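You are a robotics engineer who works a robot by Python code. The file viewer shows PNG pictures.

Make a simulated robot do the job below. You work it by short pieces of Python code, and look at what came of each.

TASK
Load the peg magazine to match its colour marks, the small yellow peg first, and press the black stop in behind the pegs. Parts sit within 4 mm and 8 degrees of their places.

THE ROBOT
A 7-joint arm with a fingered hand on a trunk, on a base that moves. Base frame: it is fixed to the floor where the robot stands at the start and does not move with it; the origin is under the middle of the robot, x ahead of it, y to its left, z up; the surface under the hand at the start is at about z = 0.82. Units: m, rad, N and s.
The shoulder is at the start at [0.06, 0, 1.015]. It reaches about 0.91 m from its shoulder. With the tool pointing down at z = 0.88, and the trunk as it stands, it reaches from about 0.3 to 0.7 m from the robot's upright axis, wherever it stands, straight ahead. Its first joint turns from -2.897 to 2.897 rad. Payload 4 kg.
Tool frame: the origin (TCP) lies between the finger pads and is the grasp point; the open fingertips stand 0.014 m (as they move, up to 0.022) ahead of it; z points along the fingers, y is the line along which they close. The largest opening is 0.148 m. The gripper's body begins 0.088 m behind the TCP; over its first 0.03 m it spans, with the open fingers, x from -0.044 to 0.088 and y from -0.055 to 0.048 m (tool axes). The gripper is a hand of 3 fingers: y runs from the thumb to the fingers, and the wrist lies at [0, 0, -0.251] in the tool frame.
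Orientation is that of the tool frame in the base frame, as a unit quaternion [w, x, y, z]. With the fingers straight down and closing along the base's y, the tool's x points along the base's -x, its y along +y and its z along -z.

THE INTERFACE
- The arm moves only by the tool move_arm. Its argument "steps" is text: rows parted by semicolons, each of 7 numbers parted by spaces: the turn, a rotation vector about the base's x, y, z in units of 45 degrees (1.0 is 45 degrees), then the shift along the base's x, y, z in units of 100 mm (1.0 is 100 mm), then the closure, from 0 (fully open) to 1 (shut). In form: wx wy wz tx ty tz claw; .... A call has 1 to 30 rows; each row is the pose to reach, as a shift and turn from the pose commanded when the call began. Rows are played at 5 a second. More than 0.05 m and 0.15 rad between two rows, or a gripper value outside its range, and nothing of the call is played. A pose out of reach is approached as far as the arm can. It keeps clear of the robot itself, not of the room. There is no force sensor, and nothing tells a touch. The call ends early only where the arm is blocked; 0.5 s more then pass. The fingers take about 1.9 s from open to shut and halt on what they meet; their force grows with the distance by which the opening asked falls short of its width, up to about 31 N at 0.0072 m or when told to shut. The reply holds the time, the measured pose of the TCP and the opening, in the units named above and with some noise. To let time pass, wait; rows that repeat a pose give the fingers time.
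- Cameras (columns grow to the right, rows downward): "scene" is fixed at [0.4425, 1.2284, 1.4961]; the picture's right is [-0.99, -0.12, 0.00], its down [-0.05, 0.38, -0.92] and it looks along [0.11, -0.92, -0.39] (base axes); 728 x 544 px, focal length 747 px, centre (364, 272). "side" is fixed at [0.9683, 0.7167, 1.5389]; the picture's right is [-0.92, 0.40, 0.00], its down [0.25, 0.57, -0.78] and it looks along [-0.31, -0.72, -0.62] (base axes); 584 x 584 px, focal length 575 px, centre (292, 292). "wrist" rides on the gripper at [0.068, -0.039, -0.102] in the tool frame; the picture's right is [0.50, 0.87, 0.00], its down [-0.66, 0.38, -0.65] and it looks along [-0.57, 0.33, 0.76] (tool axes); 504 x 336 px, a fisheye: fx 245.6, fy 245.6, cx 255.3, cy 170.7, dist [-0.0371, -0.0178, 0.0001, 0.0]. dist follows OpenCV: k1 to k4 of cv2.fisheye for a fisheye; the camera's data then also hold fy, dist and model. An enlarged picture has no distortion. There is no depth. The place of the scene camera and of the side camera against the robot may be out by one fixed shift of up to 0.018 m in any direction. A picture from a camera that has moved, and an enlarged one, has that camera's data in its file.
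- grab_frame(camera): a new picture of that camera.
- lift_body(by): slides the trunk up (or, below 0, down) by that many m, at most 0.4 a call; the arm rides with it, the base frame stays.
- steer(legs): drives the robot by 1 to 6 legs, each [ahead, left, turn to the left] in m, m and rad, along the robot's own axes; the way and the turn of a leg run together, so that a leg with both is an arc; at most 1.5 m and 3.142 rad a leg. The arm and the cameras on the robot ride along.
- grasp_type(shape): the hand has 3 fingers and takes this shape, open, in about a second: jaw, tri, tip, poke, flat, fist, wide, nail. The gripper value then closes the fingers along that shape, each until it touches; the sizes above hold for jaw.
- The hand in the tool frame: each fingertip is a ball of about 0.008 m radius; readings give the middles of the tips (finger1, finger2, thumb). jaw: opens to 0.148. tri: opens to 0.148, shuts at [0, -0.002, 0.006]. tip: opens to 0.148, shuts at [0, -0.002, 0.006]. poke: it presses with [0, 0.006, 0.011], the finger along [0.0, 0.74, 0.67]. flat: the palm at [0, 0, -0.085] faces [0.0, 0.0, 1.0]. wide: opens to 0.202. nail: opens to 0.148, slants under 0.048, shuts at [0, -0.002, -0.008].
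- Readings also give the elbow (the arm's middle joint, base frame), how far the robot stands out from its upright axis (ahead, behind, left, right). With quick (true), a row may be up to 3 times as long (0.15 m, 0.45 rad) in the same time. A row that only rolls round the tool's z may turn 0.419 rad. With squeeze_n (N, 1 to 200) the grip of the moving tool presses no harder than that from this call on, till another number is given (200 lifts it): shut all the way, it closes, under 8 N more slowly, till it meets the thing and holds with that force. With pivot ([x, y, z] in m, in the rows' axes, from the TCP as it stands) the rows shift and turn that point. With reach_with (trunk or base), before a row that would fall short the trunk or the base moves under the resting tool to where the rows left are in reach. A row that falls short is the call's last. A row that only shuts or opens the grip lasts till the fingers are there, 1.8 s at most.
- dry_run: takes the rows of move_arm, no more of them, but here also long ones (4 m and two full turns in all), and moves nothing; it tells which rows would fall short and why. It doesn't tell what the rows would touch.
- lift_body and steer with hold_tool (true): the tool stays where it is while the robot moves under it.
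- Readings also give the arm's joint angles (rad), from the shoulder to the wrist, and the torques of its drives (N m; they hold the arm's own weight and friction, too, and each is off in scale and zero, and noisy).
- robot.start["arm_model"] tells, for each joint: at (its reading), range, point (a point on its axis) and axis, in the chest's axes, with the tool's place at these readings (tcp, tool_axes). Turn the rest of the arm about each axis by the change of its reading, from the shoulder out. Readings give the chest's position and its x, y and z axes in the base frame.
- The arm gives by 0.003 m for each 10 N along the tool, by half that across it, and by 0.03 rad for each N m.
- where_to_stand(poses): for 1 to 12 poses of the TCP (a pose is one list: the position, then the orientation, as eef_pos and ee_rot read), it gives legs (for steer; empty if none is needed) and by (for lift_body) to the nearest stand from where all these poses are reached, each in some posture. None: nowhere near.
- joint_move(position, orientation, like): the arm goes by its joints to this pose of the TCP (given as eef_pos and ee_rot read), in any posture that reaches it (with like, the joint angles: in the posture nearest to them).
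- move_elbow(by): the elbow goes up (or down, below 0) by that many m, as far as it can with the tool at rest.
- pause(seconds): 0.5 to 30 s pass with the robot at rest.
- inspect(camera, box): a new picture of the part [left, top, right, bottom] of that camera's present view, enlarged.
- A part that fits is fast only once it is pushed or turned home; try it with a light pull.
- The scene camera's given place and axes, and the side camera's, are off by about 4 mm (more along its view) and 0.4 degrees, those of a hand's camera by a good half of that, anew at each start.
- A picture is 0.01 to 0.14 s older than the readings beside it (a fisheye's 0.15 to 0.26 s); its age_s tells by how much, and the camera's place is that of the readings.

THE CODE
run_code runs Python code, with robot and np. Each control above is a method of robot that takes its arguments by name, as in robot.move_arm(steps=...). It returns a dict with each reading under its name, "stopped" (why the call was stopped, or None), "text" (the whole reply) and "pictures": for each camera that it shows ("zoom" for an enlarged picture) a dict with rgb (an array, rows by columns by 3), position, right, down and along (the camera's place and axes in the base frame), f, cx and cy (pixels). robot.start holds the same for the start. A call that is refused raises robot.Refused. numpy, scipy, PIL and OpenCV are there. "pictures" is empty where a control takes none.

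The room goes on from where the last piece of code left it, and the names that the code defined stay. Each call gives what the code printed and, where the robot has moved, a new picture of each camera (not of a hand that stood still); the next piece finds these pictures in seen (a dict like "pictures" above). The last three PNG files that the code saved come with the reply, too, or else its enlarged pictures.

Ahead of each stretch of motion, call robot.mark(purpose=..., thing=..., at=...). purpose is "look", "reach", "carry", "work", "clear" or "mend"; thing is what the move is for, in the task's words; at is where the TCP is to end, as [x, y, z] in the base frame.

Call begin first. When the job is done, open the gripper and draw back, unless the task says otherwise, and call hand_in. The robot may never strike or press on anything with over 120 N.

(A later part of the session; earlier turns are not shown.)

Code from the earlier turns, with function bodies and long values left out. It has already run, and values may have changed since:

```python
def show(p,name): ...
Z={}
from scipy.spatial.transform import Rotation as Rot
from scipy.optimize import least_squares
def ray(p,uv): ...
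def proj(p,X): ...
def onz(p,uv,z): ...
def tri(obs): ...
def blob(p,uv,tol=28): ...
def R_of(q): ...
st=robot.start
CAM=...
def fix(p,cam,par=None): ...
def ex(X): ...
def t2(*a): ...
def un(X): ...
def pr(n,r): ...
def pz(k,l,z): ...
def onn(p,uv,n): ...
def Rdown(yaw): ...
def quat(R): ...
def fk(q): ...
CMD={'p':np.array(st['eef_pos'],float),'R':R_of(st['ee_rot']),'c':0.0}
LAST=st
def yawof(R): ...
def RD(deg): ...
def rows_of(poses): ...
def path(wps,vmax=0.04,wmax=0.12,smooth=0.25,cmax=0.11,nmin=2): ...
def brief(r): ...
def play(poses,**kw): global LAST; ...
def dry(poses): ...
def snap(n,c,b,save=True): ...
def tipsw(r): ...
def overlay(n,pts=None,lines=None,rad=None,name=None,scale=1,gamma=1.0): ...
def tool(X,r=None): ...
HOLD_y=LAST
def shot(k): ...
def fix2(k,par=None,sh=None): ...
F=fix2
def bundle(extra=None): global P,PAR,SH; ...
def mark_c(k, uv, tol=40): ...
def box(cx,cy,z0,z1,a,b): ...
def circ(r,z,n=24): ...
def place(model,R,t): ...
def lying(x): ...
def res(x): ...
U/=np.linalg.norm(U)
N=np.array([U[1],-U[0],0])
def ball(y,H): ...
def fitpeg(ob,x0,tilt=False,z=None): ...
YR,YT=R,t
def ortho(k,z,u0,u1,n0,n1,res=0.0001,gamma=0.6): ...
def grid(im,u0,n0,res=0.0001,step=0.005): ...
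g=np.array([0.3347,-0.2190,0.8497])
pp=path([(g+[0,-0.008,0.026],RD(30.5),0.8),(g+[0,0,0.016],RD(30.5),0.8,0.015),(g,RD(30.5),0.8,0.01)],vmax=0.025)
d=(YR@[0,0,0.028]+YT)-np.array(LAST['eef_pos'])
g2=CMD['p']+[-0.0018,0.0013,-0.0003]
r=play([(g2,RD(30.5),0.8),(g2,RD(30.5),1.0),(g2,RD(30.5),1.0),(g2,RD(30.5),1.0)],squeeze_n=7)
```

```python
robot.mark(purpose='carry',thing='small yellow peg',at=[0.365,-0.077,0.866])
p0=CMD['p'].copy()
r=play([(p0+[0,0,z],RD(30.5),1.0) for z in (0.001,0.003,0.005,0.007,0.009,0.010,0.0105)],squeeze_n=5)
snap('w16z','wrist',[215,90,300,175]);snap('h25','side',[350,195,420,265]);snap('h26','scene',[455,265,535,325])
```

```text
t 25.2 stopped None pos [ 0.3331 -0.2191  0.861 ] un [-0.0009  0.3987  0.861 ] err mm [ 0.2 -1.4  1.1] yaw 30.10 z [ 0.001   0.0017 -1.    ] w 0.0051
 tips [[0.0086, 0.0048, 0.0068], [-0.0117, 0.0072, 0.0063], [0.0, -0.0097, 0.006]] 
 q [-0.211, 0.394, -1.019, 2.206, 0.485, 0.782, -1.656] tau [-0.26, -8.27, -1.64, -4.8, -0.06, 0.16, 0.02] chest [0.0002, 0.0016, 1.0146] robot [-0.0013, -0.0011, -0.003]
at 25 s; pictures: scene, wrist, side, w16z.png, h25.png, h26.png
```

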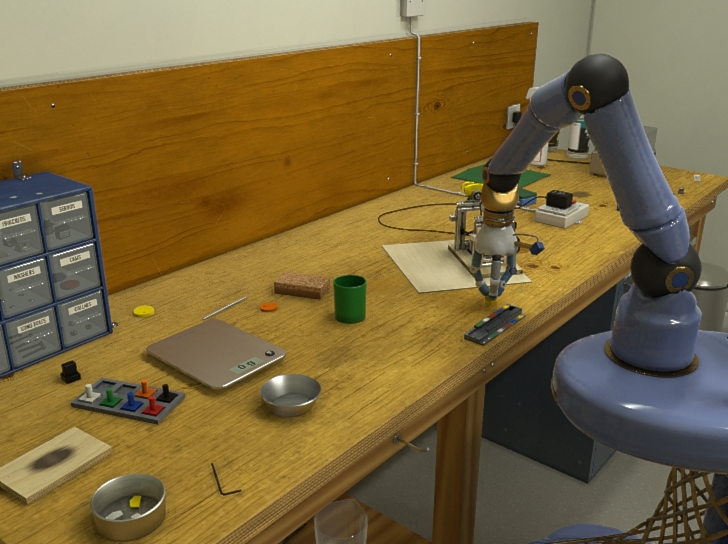

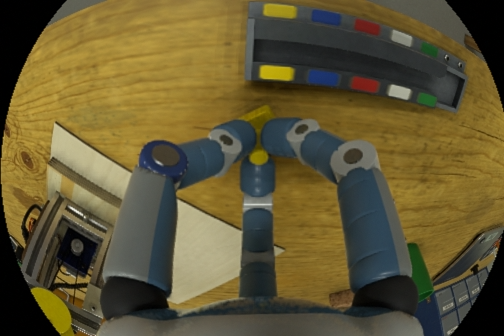

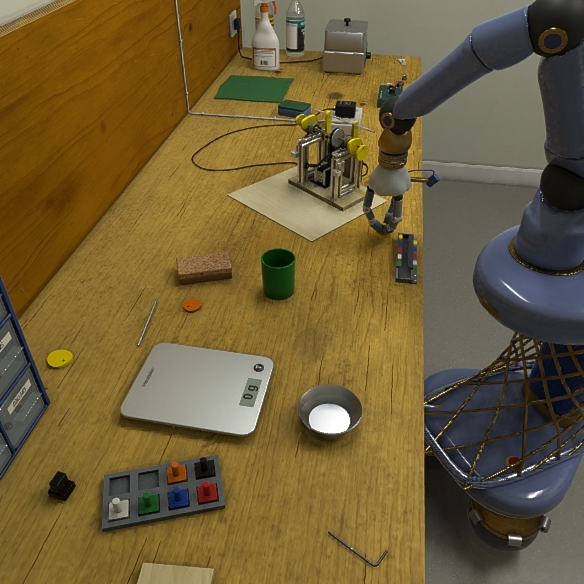

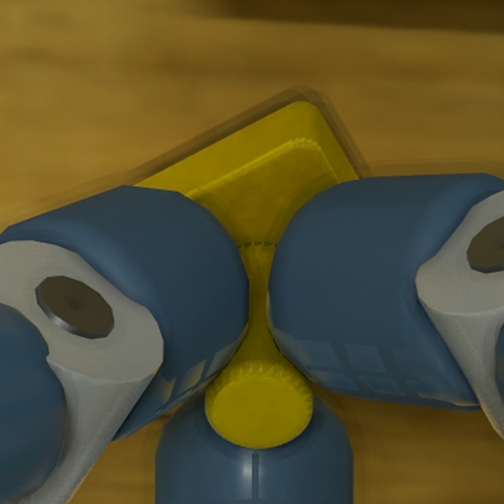

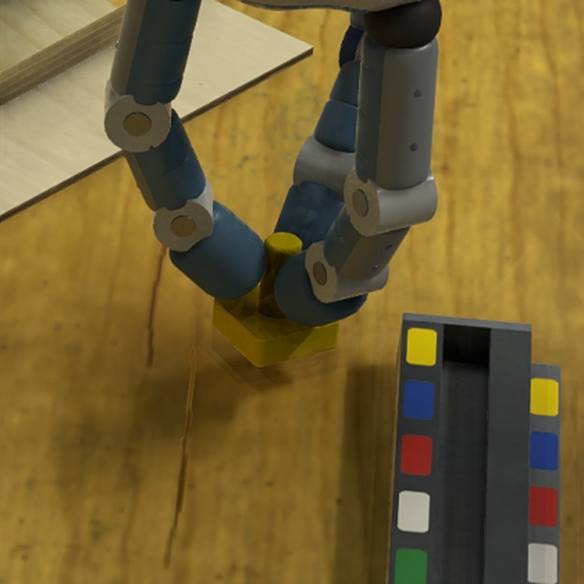

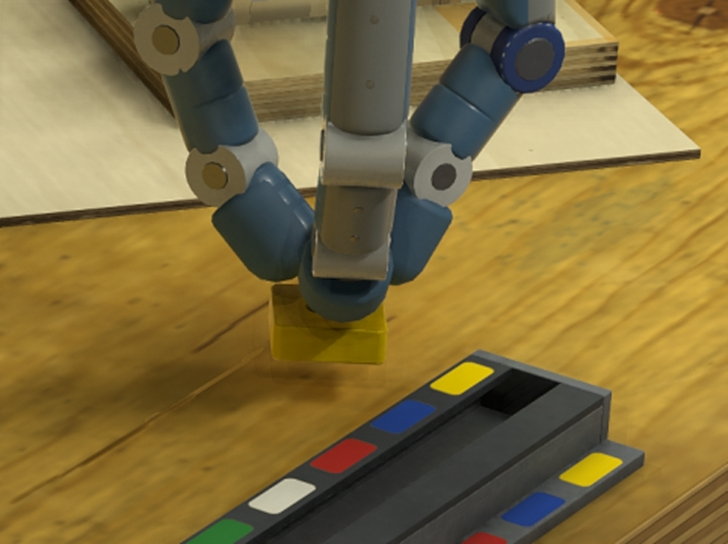

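```python
from scipy.ndimage import map_coordinates, gaussian_filter
PW=0.0258; PR=0.0052; PH=0.0282; PB=0.008
def mkpeg(w=None,r=None,H=None):
    w=w or PW;r=r or PR;H=H or PH
    return box(0,0,0,PB,w,w)+[circ(r,PB),circ(r,H)]
PEG=mkpeg()
def imf(k,s=0.8): 
    a=np.asarray(Z[k]['rgb']).astype(float); return np.stack([gaussian_filter(a[...,i],s) for i in range(3)],-1)
def refine(im,uv,nrm,rng=4):
    t=np.arange(-rng,rng+.01,0.25); P_=uv[None]+t[:,None]*nrm[None]
    v=np.stack([map_coordinates(im[...,i],[P_[:,1],P_[:,0]],order=1,mode='nearest') for i in range(3)],1)
    g=np.linalg.norm(np.gradient(v,axis=0),axis=1); j=np.argmax(g)
    w=np.clip(g-0.6*g[j],0,None)*(np.abs(t-t[j])<2); return uv+nrm*(w@t/w.sum()),g[j]*4
def seg(k,a,b,n=7,rng=3):
    a=np.array(a,float);b=np.array(b,float);d=(b-a)/np.linalg.norm(b-a);nr=np.array([-d[1],d[0]]);im=imf(k)
    return np.array([refine(im,a+(b-a)*s,nr,rng)[0] for s in np.linspace(0,1,n)])
def arcpts(k,c,rx,ry,angs,rng=4):
    im=imf(k);out=[]
    for a in np.radians(angs):
        nr=np.array([np.cos(a)/rx,np.sin(a)/ry]);nr/=np.linalg.norm(nr)
        out.append(refine(im,np.array(c)+[rx*np.cos(a),ry*np.sin(a)],nr,rng)[0])
    return np.array(out)
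def dpoly(uv,poly):
    a=poly[:-1][None];b=poly[1:][None];p=uv[:,None];d=b-a
    s=((p-a)*d).sum(-1)/(d*d).sum(-1)
    if len(poly)>2: s=np.clip(s,0,1)
    j=np.argmin(np.linalg.norm(p-a-s[...,None]*d,axis=-1),1);i=np.arange(len(uv))
    dd=d[0,j];e=uv-a[0,j];return (dd[:,0]*e[:,1]-dd[:,1]*e[:,0])/np.linalg.norm(dd,axis=1)
def edge(side,z,w,ins=0.00015):
    h=w/2-ins
    return {'+x':np.array([[h,-h,z],[h,h,z]]),'-x':np.array([[-h,-h,z],[-h,h,z]]),'+y':np.array([[-h,h,z],[h,h,z]]),'-y':np.array([[-h,-h,z],[h,-h,z]])}[side]
def curve(name,w,r,H):
    if name=='top': return circ(r-0.0002,H-0.0004,48)
    if name=='foot': return circ(r,PB,48)
    return edge(name[:2],0.00015 if name[2]=='b' else PB-0.00015,w)
def fitedges(E,x0,zprior=None,tilts=0.05,dims=False,pts=[],crv=None):
    crv=crv or curve
    def RT(x): return (Rot.from_rotvec([x[4],x[5],0])*Rot.from_rotvec([0,0,x[3]])).as_matrix(),x[:3]
    FF={k:F(k) for k in {e[0] for e in E}|{e[0] for e in pts}}
    def res(x):
        R,t=RT(x);r=[]
        for k,name,uv in E:
            p=FF[k];sc=p['f']/((t-p['position'])@p['along'])
            r.append(dpoly(uv,proj(p,crv(name,*x[6:9])@R.T+t))/sc/(0.0001 if CAM[k]=='wrist' else 0.0008))
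        for k,X,uv in pts:
            p=FF[k];sc=p['f']/((t-p['position'])@p['along']);r.append((proj(p,R@np.array(X)+t)[0]-uv)/sc/(0.0002 if CAM[k]=='wrist' else 0.0008))
        r.append(x[4:6]/tilts);r.append((x[6:9]-[PW,PR,PH])/(0.001 if dims else 1e-6))
        if zprior: r.append([(x[2]-zprior[0])/zprior[1]])
        return np.concatenate(r)
    s=least_squares(res,list(x0[:3])+[np.radians(x0[3]),0,0,PW,PR,PH],x_scale=[.001]*3+[.03]*3+[.001]*3,loss='soft_l1')
    R,t=RT(s.x);print('obj',t,'un',un(t),'yaw %.2f'%np.degrees(s.x[3]),'tilt',np.degrees(s.x[4:6]),'dims',s.x[6:]*1000,'rms %.2f'%np.sqrt(np.mean(s.fun**2)));return R,t
# peg dimensions from the clear view w2z (standing on the sheet) and w12z (on the table)
k='w2z'
E=[(k,'+yb',seg(k,(182,24),(335,30))),(k,'+yt',seg(k,(185,51),(340,57))),(k,'-xt',seg(k,(167,70),(167,190))),(k,'+xt',seg(k,(356,75),(352,110),3)),(k,'+xt',seg(k,(346,165),(342,200),3)),(k,'-yt',seg(k,(180,208),(212,209),3)),(k,'-yt',seg(k,(305,213),(330,214),3)),(k,'top',arcpts(k,(259,221),39,33,range(-10,200,20)))]
R,t=fitedges(E,[0.402,-0.349,0.8238,22],zprior=(0.8238,1e-4),tilts=0.002,dims=True)
k='w12z'
E=[(k,'-xb',seg(k,(128,169),(230,111))),(k,'+yt',seg(k,(263,135),(283,222))),(k,'-yt',seg(k,(124,205),(155,281))),(k,'+xt',seg(k,(182,291),(212,277),3)),(k,'top',arcpts(k,(243,252),29,29,range(-40,150,20)))]
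R,t=fitedges(E,[0.3345,-0.219,0.8205,0],zprior=(0.8205,1e-4),tilts=0.002,dims=True)
```

```text
obj [ 0.4016 -0.3483  0.8238] un [-0.0714  0.5268  0.8238] yaw 22.12 tilt [ 0.0129 -0.0672] dims [25.6099  5.1231 28.4484] rms 0.96
obj [ 0.3353 -0.2198  0.8205] un [-0.0002  0.4009  0.8205] yaw -0.75 tilt [-0.9918 -0.0612] dims [27.4625  4.9509 30.3697] rms 2.06
at 25 s; pictures: none, as the robot has not moved
```

```python
PW,PR,PH=0.0257,0.0051,0.0283;PEG=mkpeg()
def camtool(k):
    # tool pose as implied by the picture's nominal camera pose
    p=Z[k];B=np.stack([p['right'],p['down'],p['along']],1);R=B@BT.T;U_,_,Vt=np.linalg.svd(R);R=U_@Vt
    return np.array(p['position'])-R@CT,R
# camera mount in the tool frame, averaged over several readings
smp=[(st,Z['s_wrist']),(HOLD_y,Z['w3z']),(LAST,Z['w16z'])]
CT=np.mean([tool(p['position'],r) for r,p in smp],0);BT=np.mean([R_of(r['ee_rot']).T@np.stack([p['right'],p['down'],p['along']],1) for r,p in smp],0)
print(CT,[tool(p['position'],r) for r,p in smp])
k='w16z'
E=[(k,'-xb',seg(k,(145,180),(285,106))),(k,'+yb',seg(k,(322,112),(354,170),4)),(k,'-xt',seg(k,(200,190),(290,143),5)),(k,'top',arcpts(k,(259,406),53,42,range(-10,200,20)))]
R,t=fitedges(E,[0.333,-0.219,0.8315,0],zprior=(0.8315,5e-4))
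pt,Rt=camtool(k);print('tool',pt,yawof(Rt),'in hand',(t-pt)@Rt)
overlay(k,lines=place(PEG,R,t),scale=1.5);overlay('h25',lines=place(PEG,R,t),scale=1.5);overlay('h26',lines=place(PEG,R,t),scale=1.5)
INH=(Rt.T@R,(t-pt)@Rt)
```

```text
[ 0.0692 -0.0395 -0.1016] [array([ 0.0686, -0.0391, -0.1012]), array([ 0.0691, -0.0406, -0.1018]), array([ 0.0698, -0.0389, -0.1019])]
obj [ 0.3326 -0.2164  0.836 ] un [0.0011 0.3968 0.836 ] yaw 0.55 tilt [1.6848 0.3338] dims [25.7  5.1 28.3] rms 1.86
tool [ 0.3332 -0.2183  0.8612] 30.132103315253868 in hand [0.0019 0.0005 0.0252]
at 25 s; pictures: w16z.png, h25.png, h26.png
```

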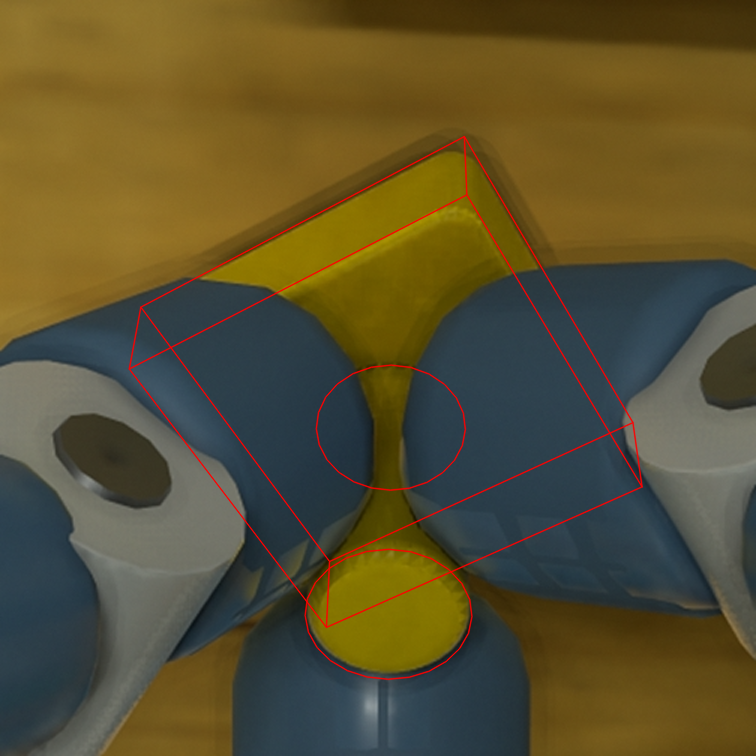

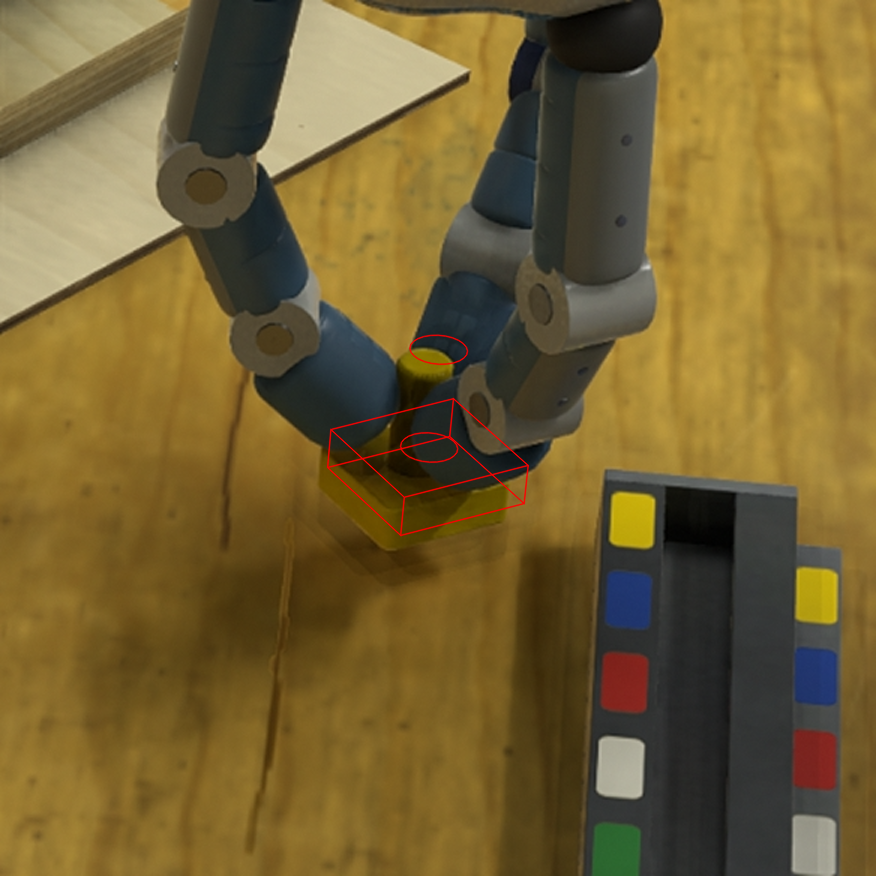

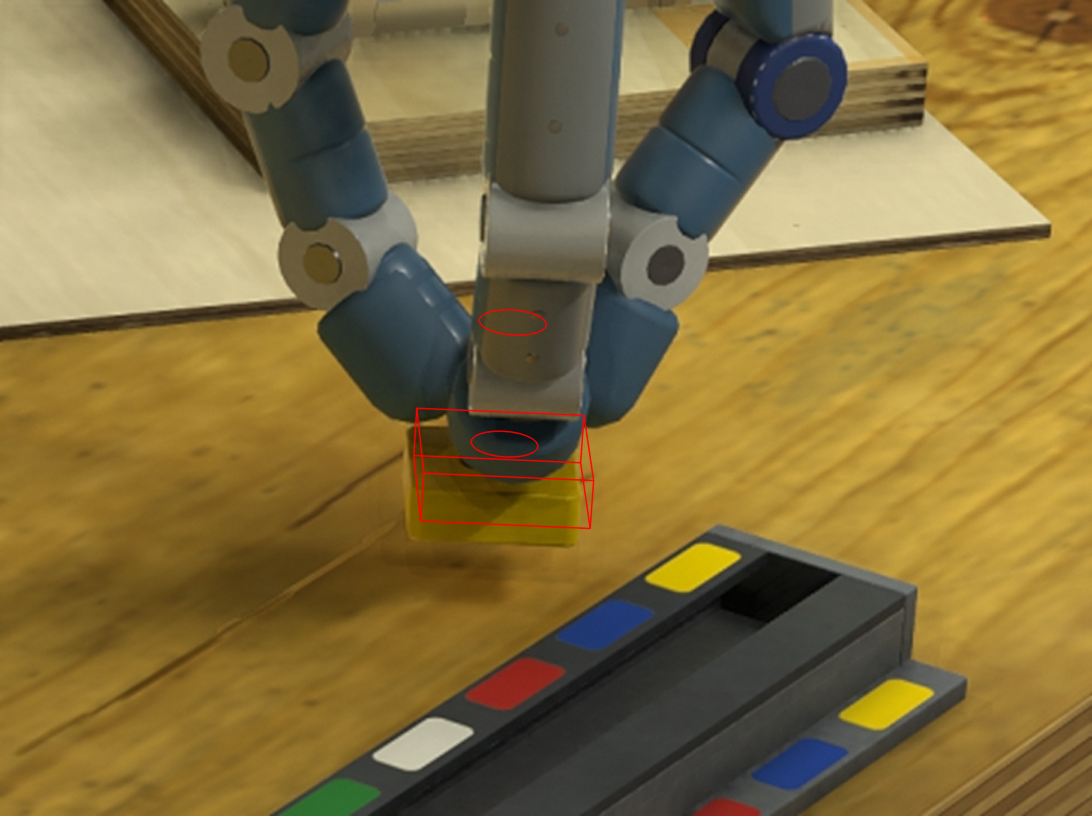

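```python
import inspect as _i
def fitedges(E,x0,zprior=None,tilts=0.05,dims=False,pts=[],crv=None,sw=0.00015,D0=None):
    crv=crv or curve; D0=np.array(D0 if D0 is not None else [PW,PR,PH]); nd=len(D0)
    def RT(x): return (Rot.from_rotvec([x[4],x[5],0])*Rot.from_rotvec([0,0,x[3]])).as_matrix(),x[:3]
    FF={k:F(k) for k in {e[0] for e in E}|{e[0] for e in pts}}
    def res(x):
        R,t=RT(x);r=[]
        for k,name,uv in E:
            p=FF[k];sc=p['f']/((t-p['position'])@p['along'])
            r.append(dpoly(uv,proj(p,crv(name,*x[6:])@R.T+t))/sc/(sw if CAM[k]=='wrist' else 0.0008))
        for k,X,uv in pts:
            p=FF[k];sc=p['f']/((t-p['position'])@p['along']);r.append((proj(p,R@np.array(X)+t)[0]-uv)/sc/(0.0002 if CAM[k]=='wrist' else 0.0008))
        r.append(x[4:6]/tilts);r.append((x[6:]-D0)/(0.001 if dims else 1e-6))
        if zprior: r.append([(x[2]-zprior[0])/zprior[1]])
        return np.concatenate(r)
    s=least_squares(res,list(x0[:3])+[np.radians(x0[3]),0,0]+list(D0),x_scale=[.001]*3+[.03]*3+[.001]*nd)
    R,t=RT(s.x);print('obj',t,'un',un(t),'yaw %.2f'%np.degrees(s.x[3]),'tilt',np.degrees(s.x[4:6]),'dims',s.x[6:]*1000,'rms %.2f'%np.sqrt(np.mean(s.fun**2)));return R,t
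CT=np.array([0.0684,-0.0394,-0.1016])
PW=0.0256;PEG=mkpeg()
E=[(k,'-xb',seg(k,(145,180),(285,106))),(k,'+yb',seg(k,(322,112),(354,170),4)),(k,'top',arcpts(k,(259,406),53,42,range(-10,200,20))),(k,'foot',np.array([[240,246],[257,243],[273,246.]]))]
R,t=fitedges(E,[0.333,-0.219,0.8315,0],zprior=(0.8317,1e-4))
pt,Rt=camtool(k);print('tool',pt,yawof(Rt),'in hand',(t-pt)@Rt)
overlay(k,lines=place(PEG,R,t),scale=1.5);overlay('h25',lines=place(PEG,R,t),scale=1.5);overlay('h26',lines=place(PEG,R,t),scale=1.5)
INH=(Rt.T@R,(t-pt)@Rt)
```

```text
obj [ 0.334  -0.2169  0.8318] un [0.0015 0.3983 0.8318] yaw 1.00 tilt [4.4026 4.3415] dims [25.6     5.1001 28.3   ] rms 1.31
tool [ 0.3327 -0.2177  0.8612] 30.132103315253868 in hand [-0.      0.0016  0.0294]
at 25 s; pictures: w16z.png, h25.png, h26.png
```

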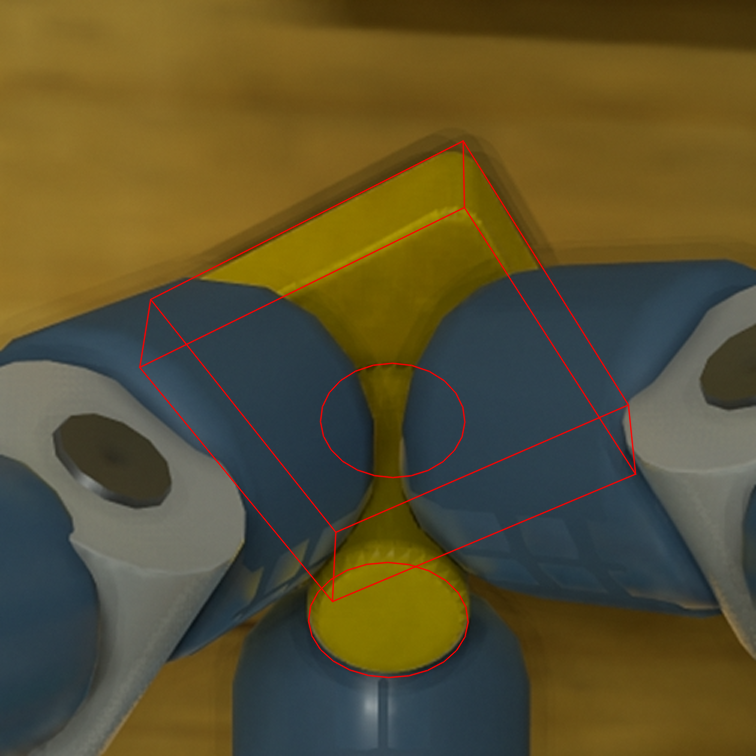

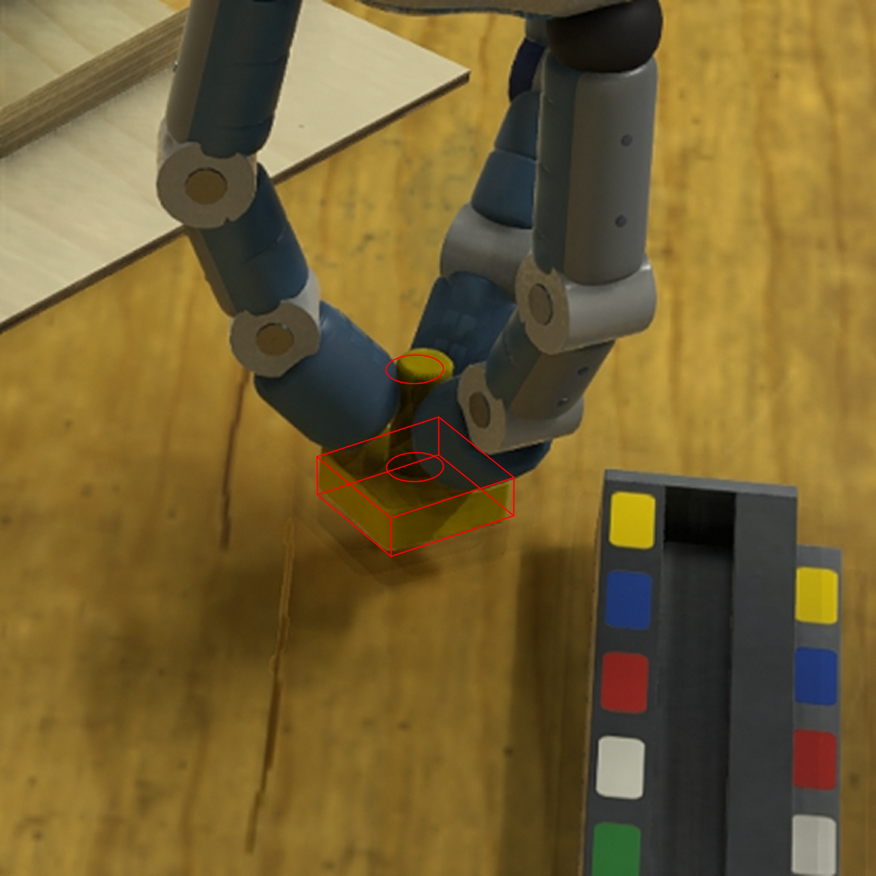

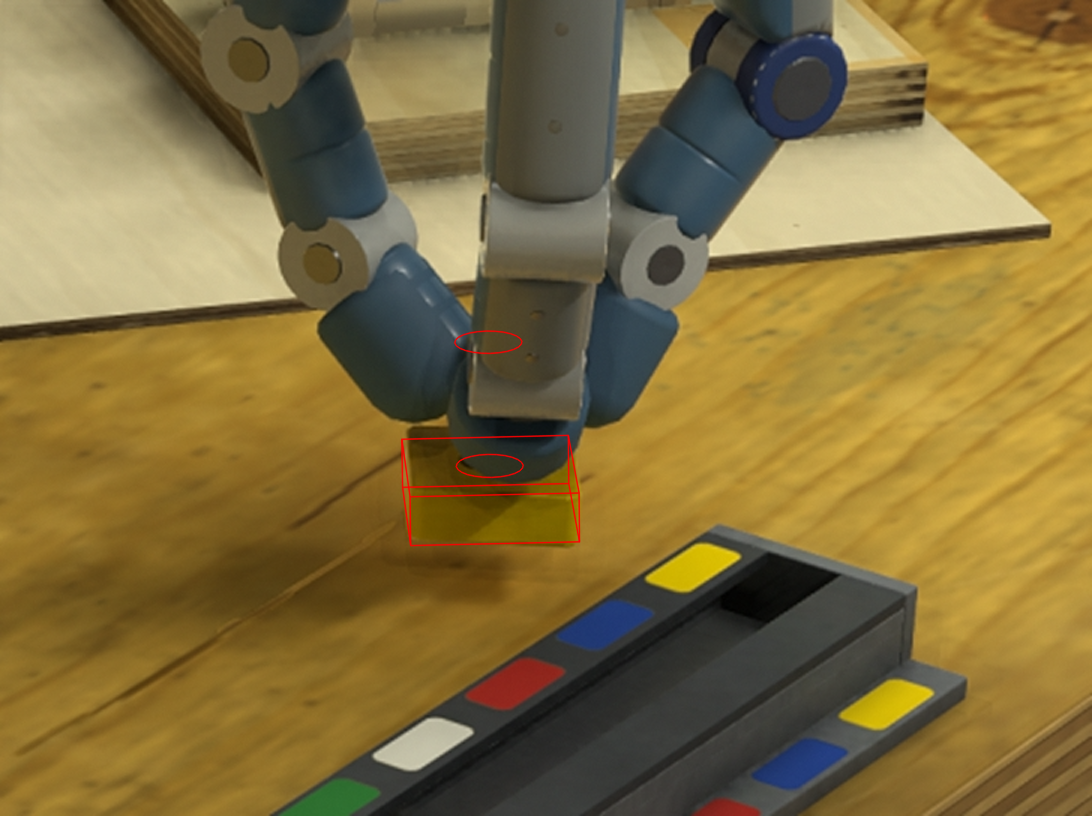

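```python
k='w14z'
E=[(k,'-xb',seg(k,(155,74),(262,17))),(k,'+yb',seg(k,(288,24),(336,105),6)),(k,'-yt',seg(k,(172,197),(200,233),3)),(k,'+xt',seg(k,(290,214),(333,195),3)),(k,'top',arcpts(k,(244,237),40,33,range(-10,200,20),2)),(k,'foot',arcpts(k,(243,149),38,31,range(220,330,20),3))]
R,t=fitedges(E,[0.3345,-0.219,0.8205,0],zprior=(0.8205,1e-4))
R,t=fitedges(E,[0.3345,-0.219,0.8205,0],zprior=(0.8205,5e-3),tilts=0.001)
R,t=fitedges(E,[0.3345,-0.219,0.8205,0],zprior=(0.8205,1e-4),tilts=0.001,dims=True)
overlay(k,lines=place(PEG,R,t),scale=2)
k='w2z'
E=[(k,'+yb',seg(k,(182,24),(335,30))),(k,'+yt',seg(k,(185,51),(340,57))),(k,'-xt',seg(k,(167,70),(167,190))),(k,'+xt',seg(k,(356,75),(352,110),3)),(k,'+xt',seg(k,(346,165),(342,200),3)),(k,'-yt',seg(k,(180,208),(212,209),3)),(k,'-yt',seg(k,(305,213),(330,214),3)),(k,'top',arcpts(k,(259,221),39,33,range(-10,200,20),2))]
R,t=fitedges(E,[0.402,-0.349,0.8238,22],zprior=(0.8238,1e-4),tilts=0.002,dims=True)
overlay(k,lines=place(PEG,R,t),scale=2)
```

```text
obj [ 0.3323 -0.2198  0.8208] un [-0.0019  0.3984  0.8208] yaw -1.85 tilt [0.9736 2.1856] dims [25.6001  5.1001 28.3   ] rms 1.61
obj [ 0.331 -0.219  0.824] un [-0.0019  0.3969  0.824 ] yaw -0.13 tilt [-0.0079  0.0247] dims [25.6     5.1001 28.3   ] rms 0.66
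obj [ 0.3328 -0.22    0.8205] un [-0.0018  0.399   0.8205] yaw -0.41 tilt [-0.0171  0.0098] dims [26.2132  5.2837 29.0865] rms 0.45
obj [ 0.4016 -0.3483  0.8238] un [-0.0714  0.5267  0.8238] yaw 22.16 tilt [ 0.0148 -0.0274] dims [25.6049  5.105  28.5778] rms 0.63
at 25 s; pictures: w14z.png, w2z.png
```

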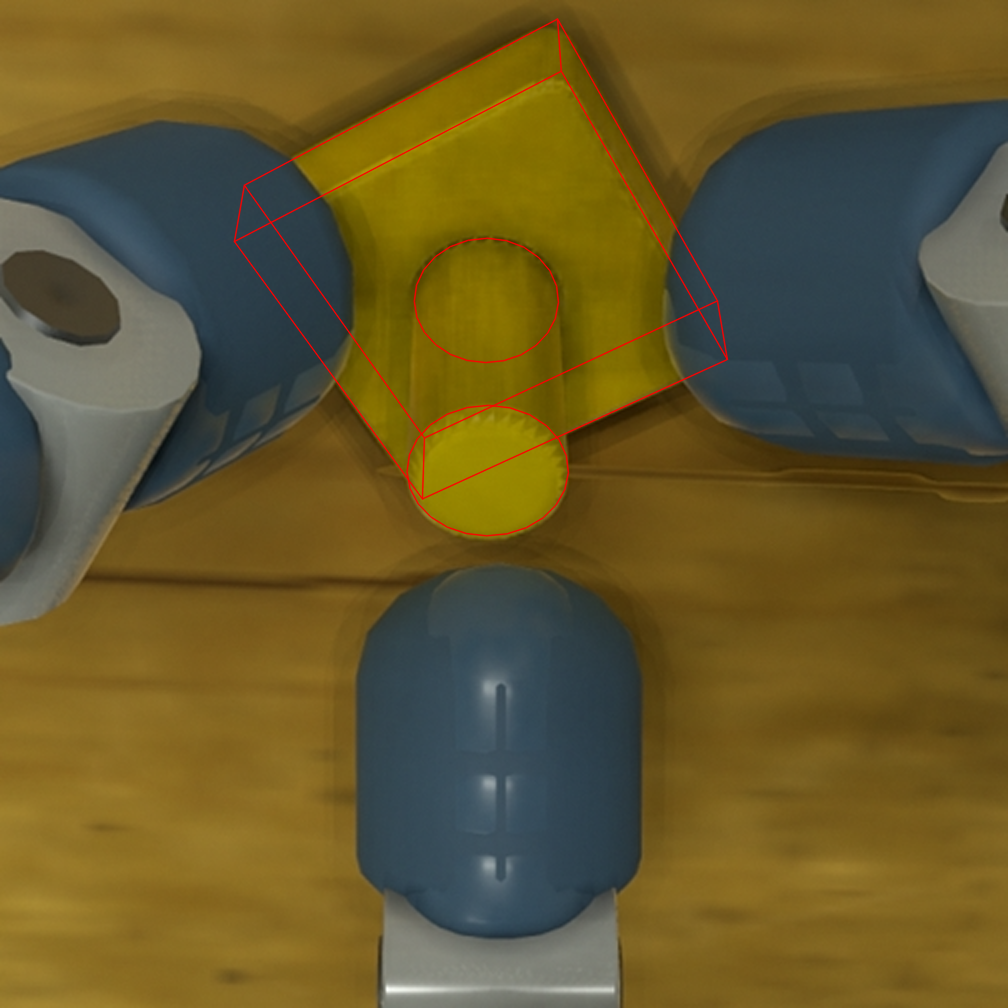

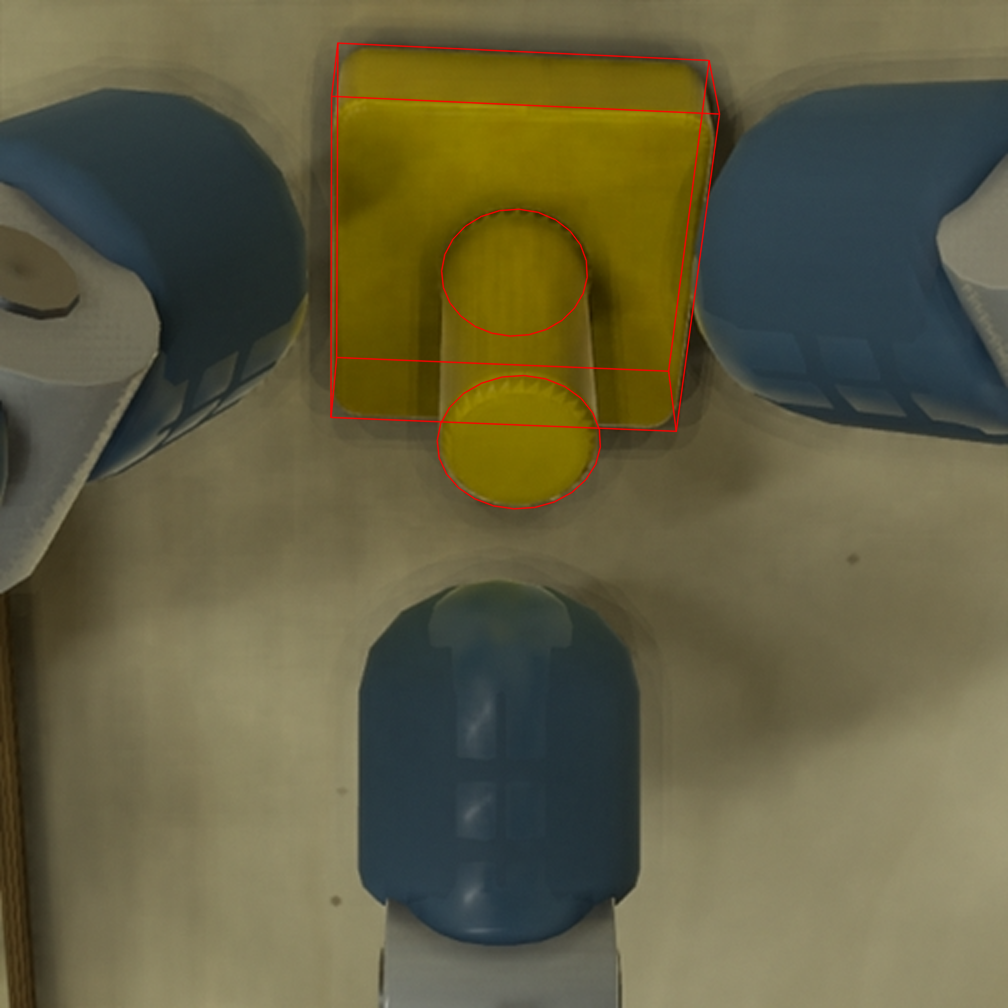

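```python
def W(u,n,z): return u*U+n*N+np.array([0,0,z])
MU,MN=0.1372,0.3474
hov=W(MU+0.0003,MN,0.867)
pp=path([(CMD['p']+[0.004,0.01,0.012],RD(28),1,0.01),(hov+[-0.003,-0.008,0.007],RD(-2.4),1),(hov,RD(-2.4),1,0.005)],vmax=0.025,wmax=0.1)
r=play(pp)
def look_bay(tag):
    Z['W'+tag]=robot.grab_frame(camera='wrist')['pictures']['wrist'];CAM['W'+tag]='wrist'
    snap('a'+tag,'wrist',[205,70,310,175]);snap('s'+tag,'side',[378,240,434,296]);snap('c'+tag,'scene',[450,305,510,350])
look_bay('1')
```

```text
t 27.9 stopped None pos [ 0.3658 -0.0744  0.8673] un [0.1381 0.3468 0.8673] err mm [-0.1658  0.8465  0.3   ] yaw -2.35 z [ 0.0029  0.0028 -1.    ] w 0.0045
 tips [[0.0093, 0.0051, 0.0056], [-0.0109, 0.0054, 0.0061], [0.0, -0.0097, 0.006]] 
 q [-0.899, 0.368, -1.285, 2.321, 0.522, 0.78, -0.712] tau [0.0, -6.22, -1.59, -4.48, -0.03, 0.14, -0.02] chest [0.0003, 0.0017, 1.015] robot [-0.0013, -0.0011, -0.003]
at 28 s; pictures: scene, wrist, side, a1.png, s1.png, c1.png
```

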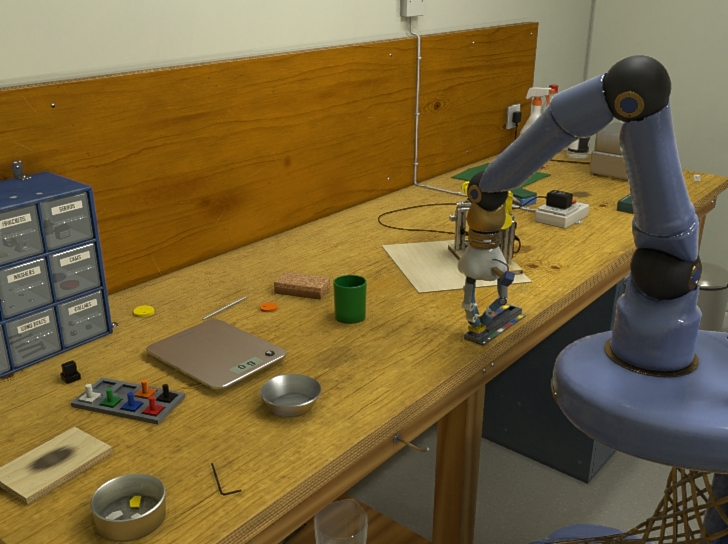

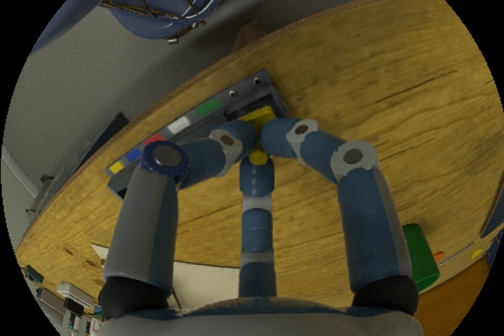

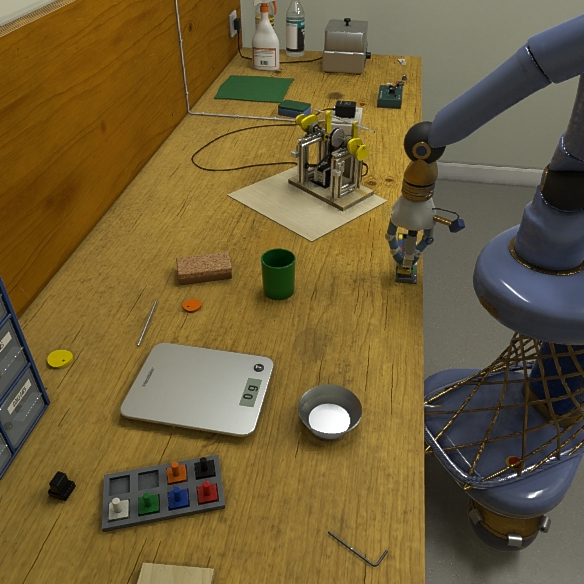

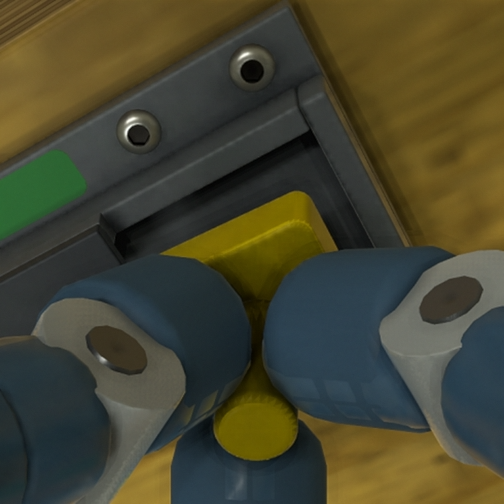

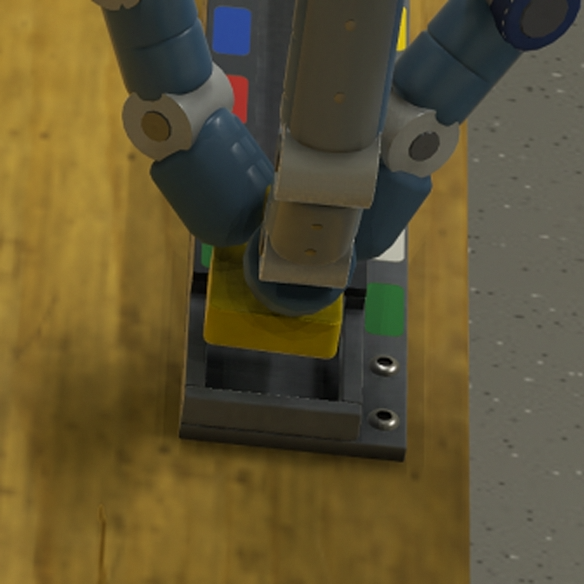

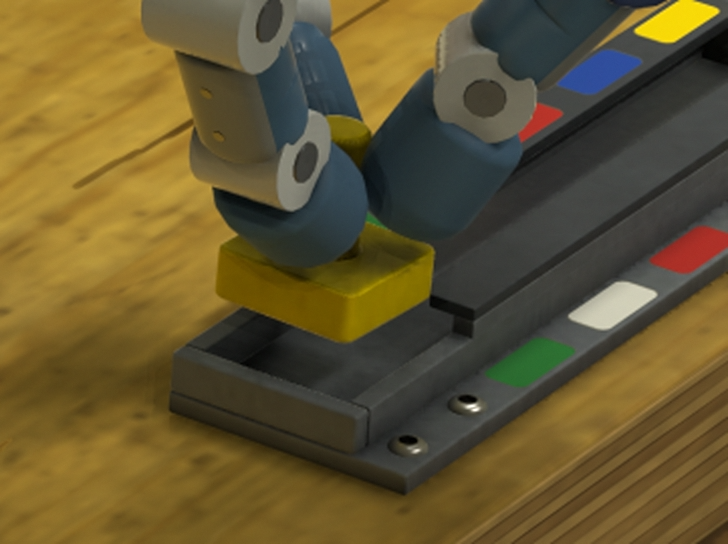

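```python
ZF=0.8243;ZW=0.8310;ZL=0.8366
def WL(l): return np.array([W(*x) for x in l])
n0,n1,no0,no1,u1,uo1,ul=0.3340,0.3608,0.3303,0.3645,0.1525,0.1563,0.1212
def magmodel():
    return {'in_near':WL([(ul,n0,ZW),(u1,n0,ZW)]),'in_far':WL([(ul,n1,ZW),(u1,n1,ZW)]),'in_end':WL([(u1,n0,ZW),(u1,n1,ZW)]),
 'out_near':WL([(ul,no0,ZW),(uo1,no0,ZW)]),'out_far':WL([(ul,no1,ZW),(uo1,no1,ZW)]),'out_end':WL([(uo1,no0,ZW),(uo1,no1,ZW)]),
 'fl_edge':WL([(0.06,0.3207,ZF),(uo1,0.3207,ZF)]),'fl_end':WL([(uo1,0.3207,ZF),(uo1,no1,ZF)]),'fl_wall':WL([(0.06,no0,ZF),(uo1,no0,ZF)]),
 'lip_near':WL([(0.06,no0,ZL),(ul,no0,ZL),(ul,0.3385,ZL)]),'lip_far':WL([(0.06,no1,ZL),(ul,no1,ZL),(ul,0.356,ZL)])}
MAG=magmodel()
for n in ['a1','s1','c1']: overlay(n,[P['m8'],P['m9'],P['m10'],P['m11']],lines=list(MAG.values()),scale=2 if n!='c1' else 1.5,gamma=0.6)
```

```text
at 28 s; pictures: a1.png, s1.png, c1.png
```

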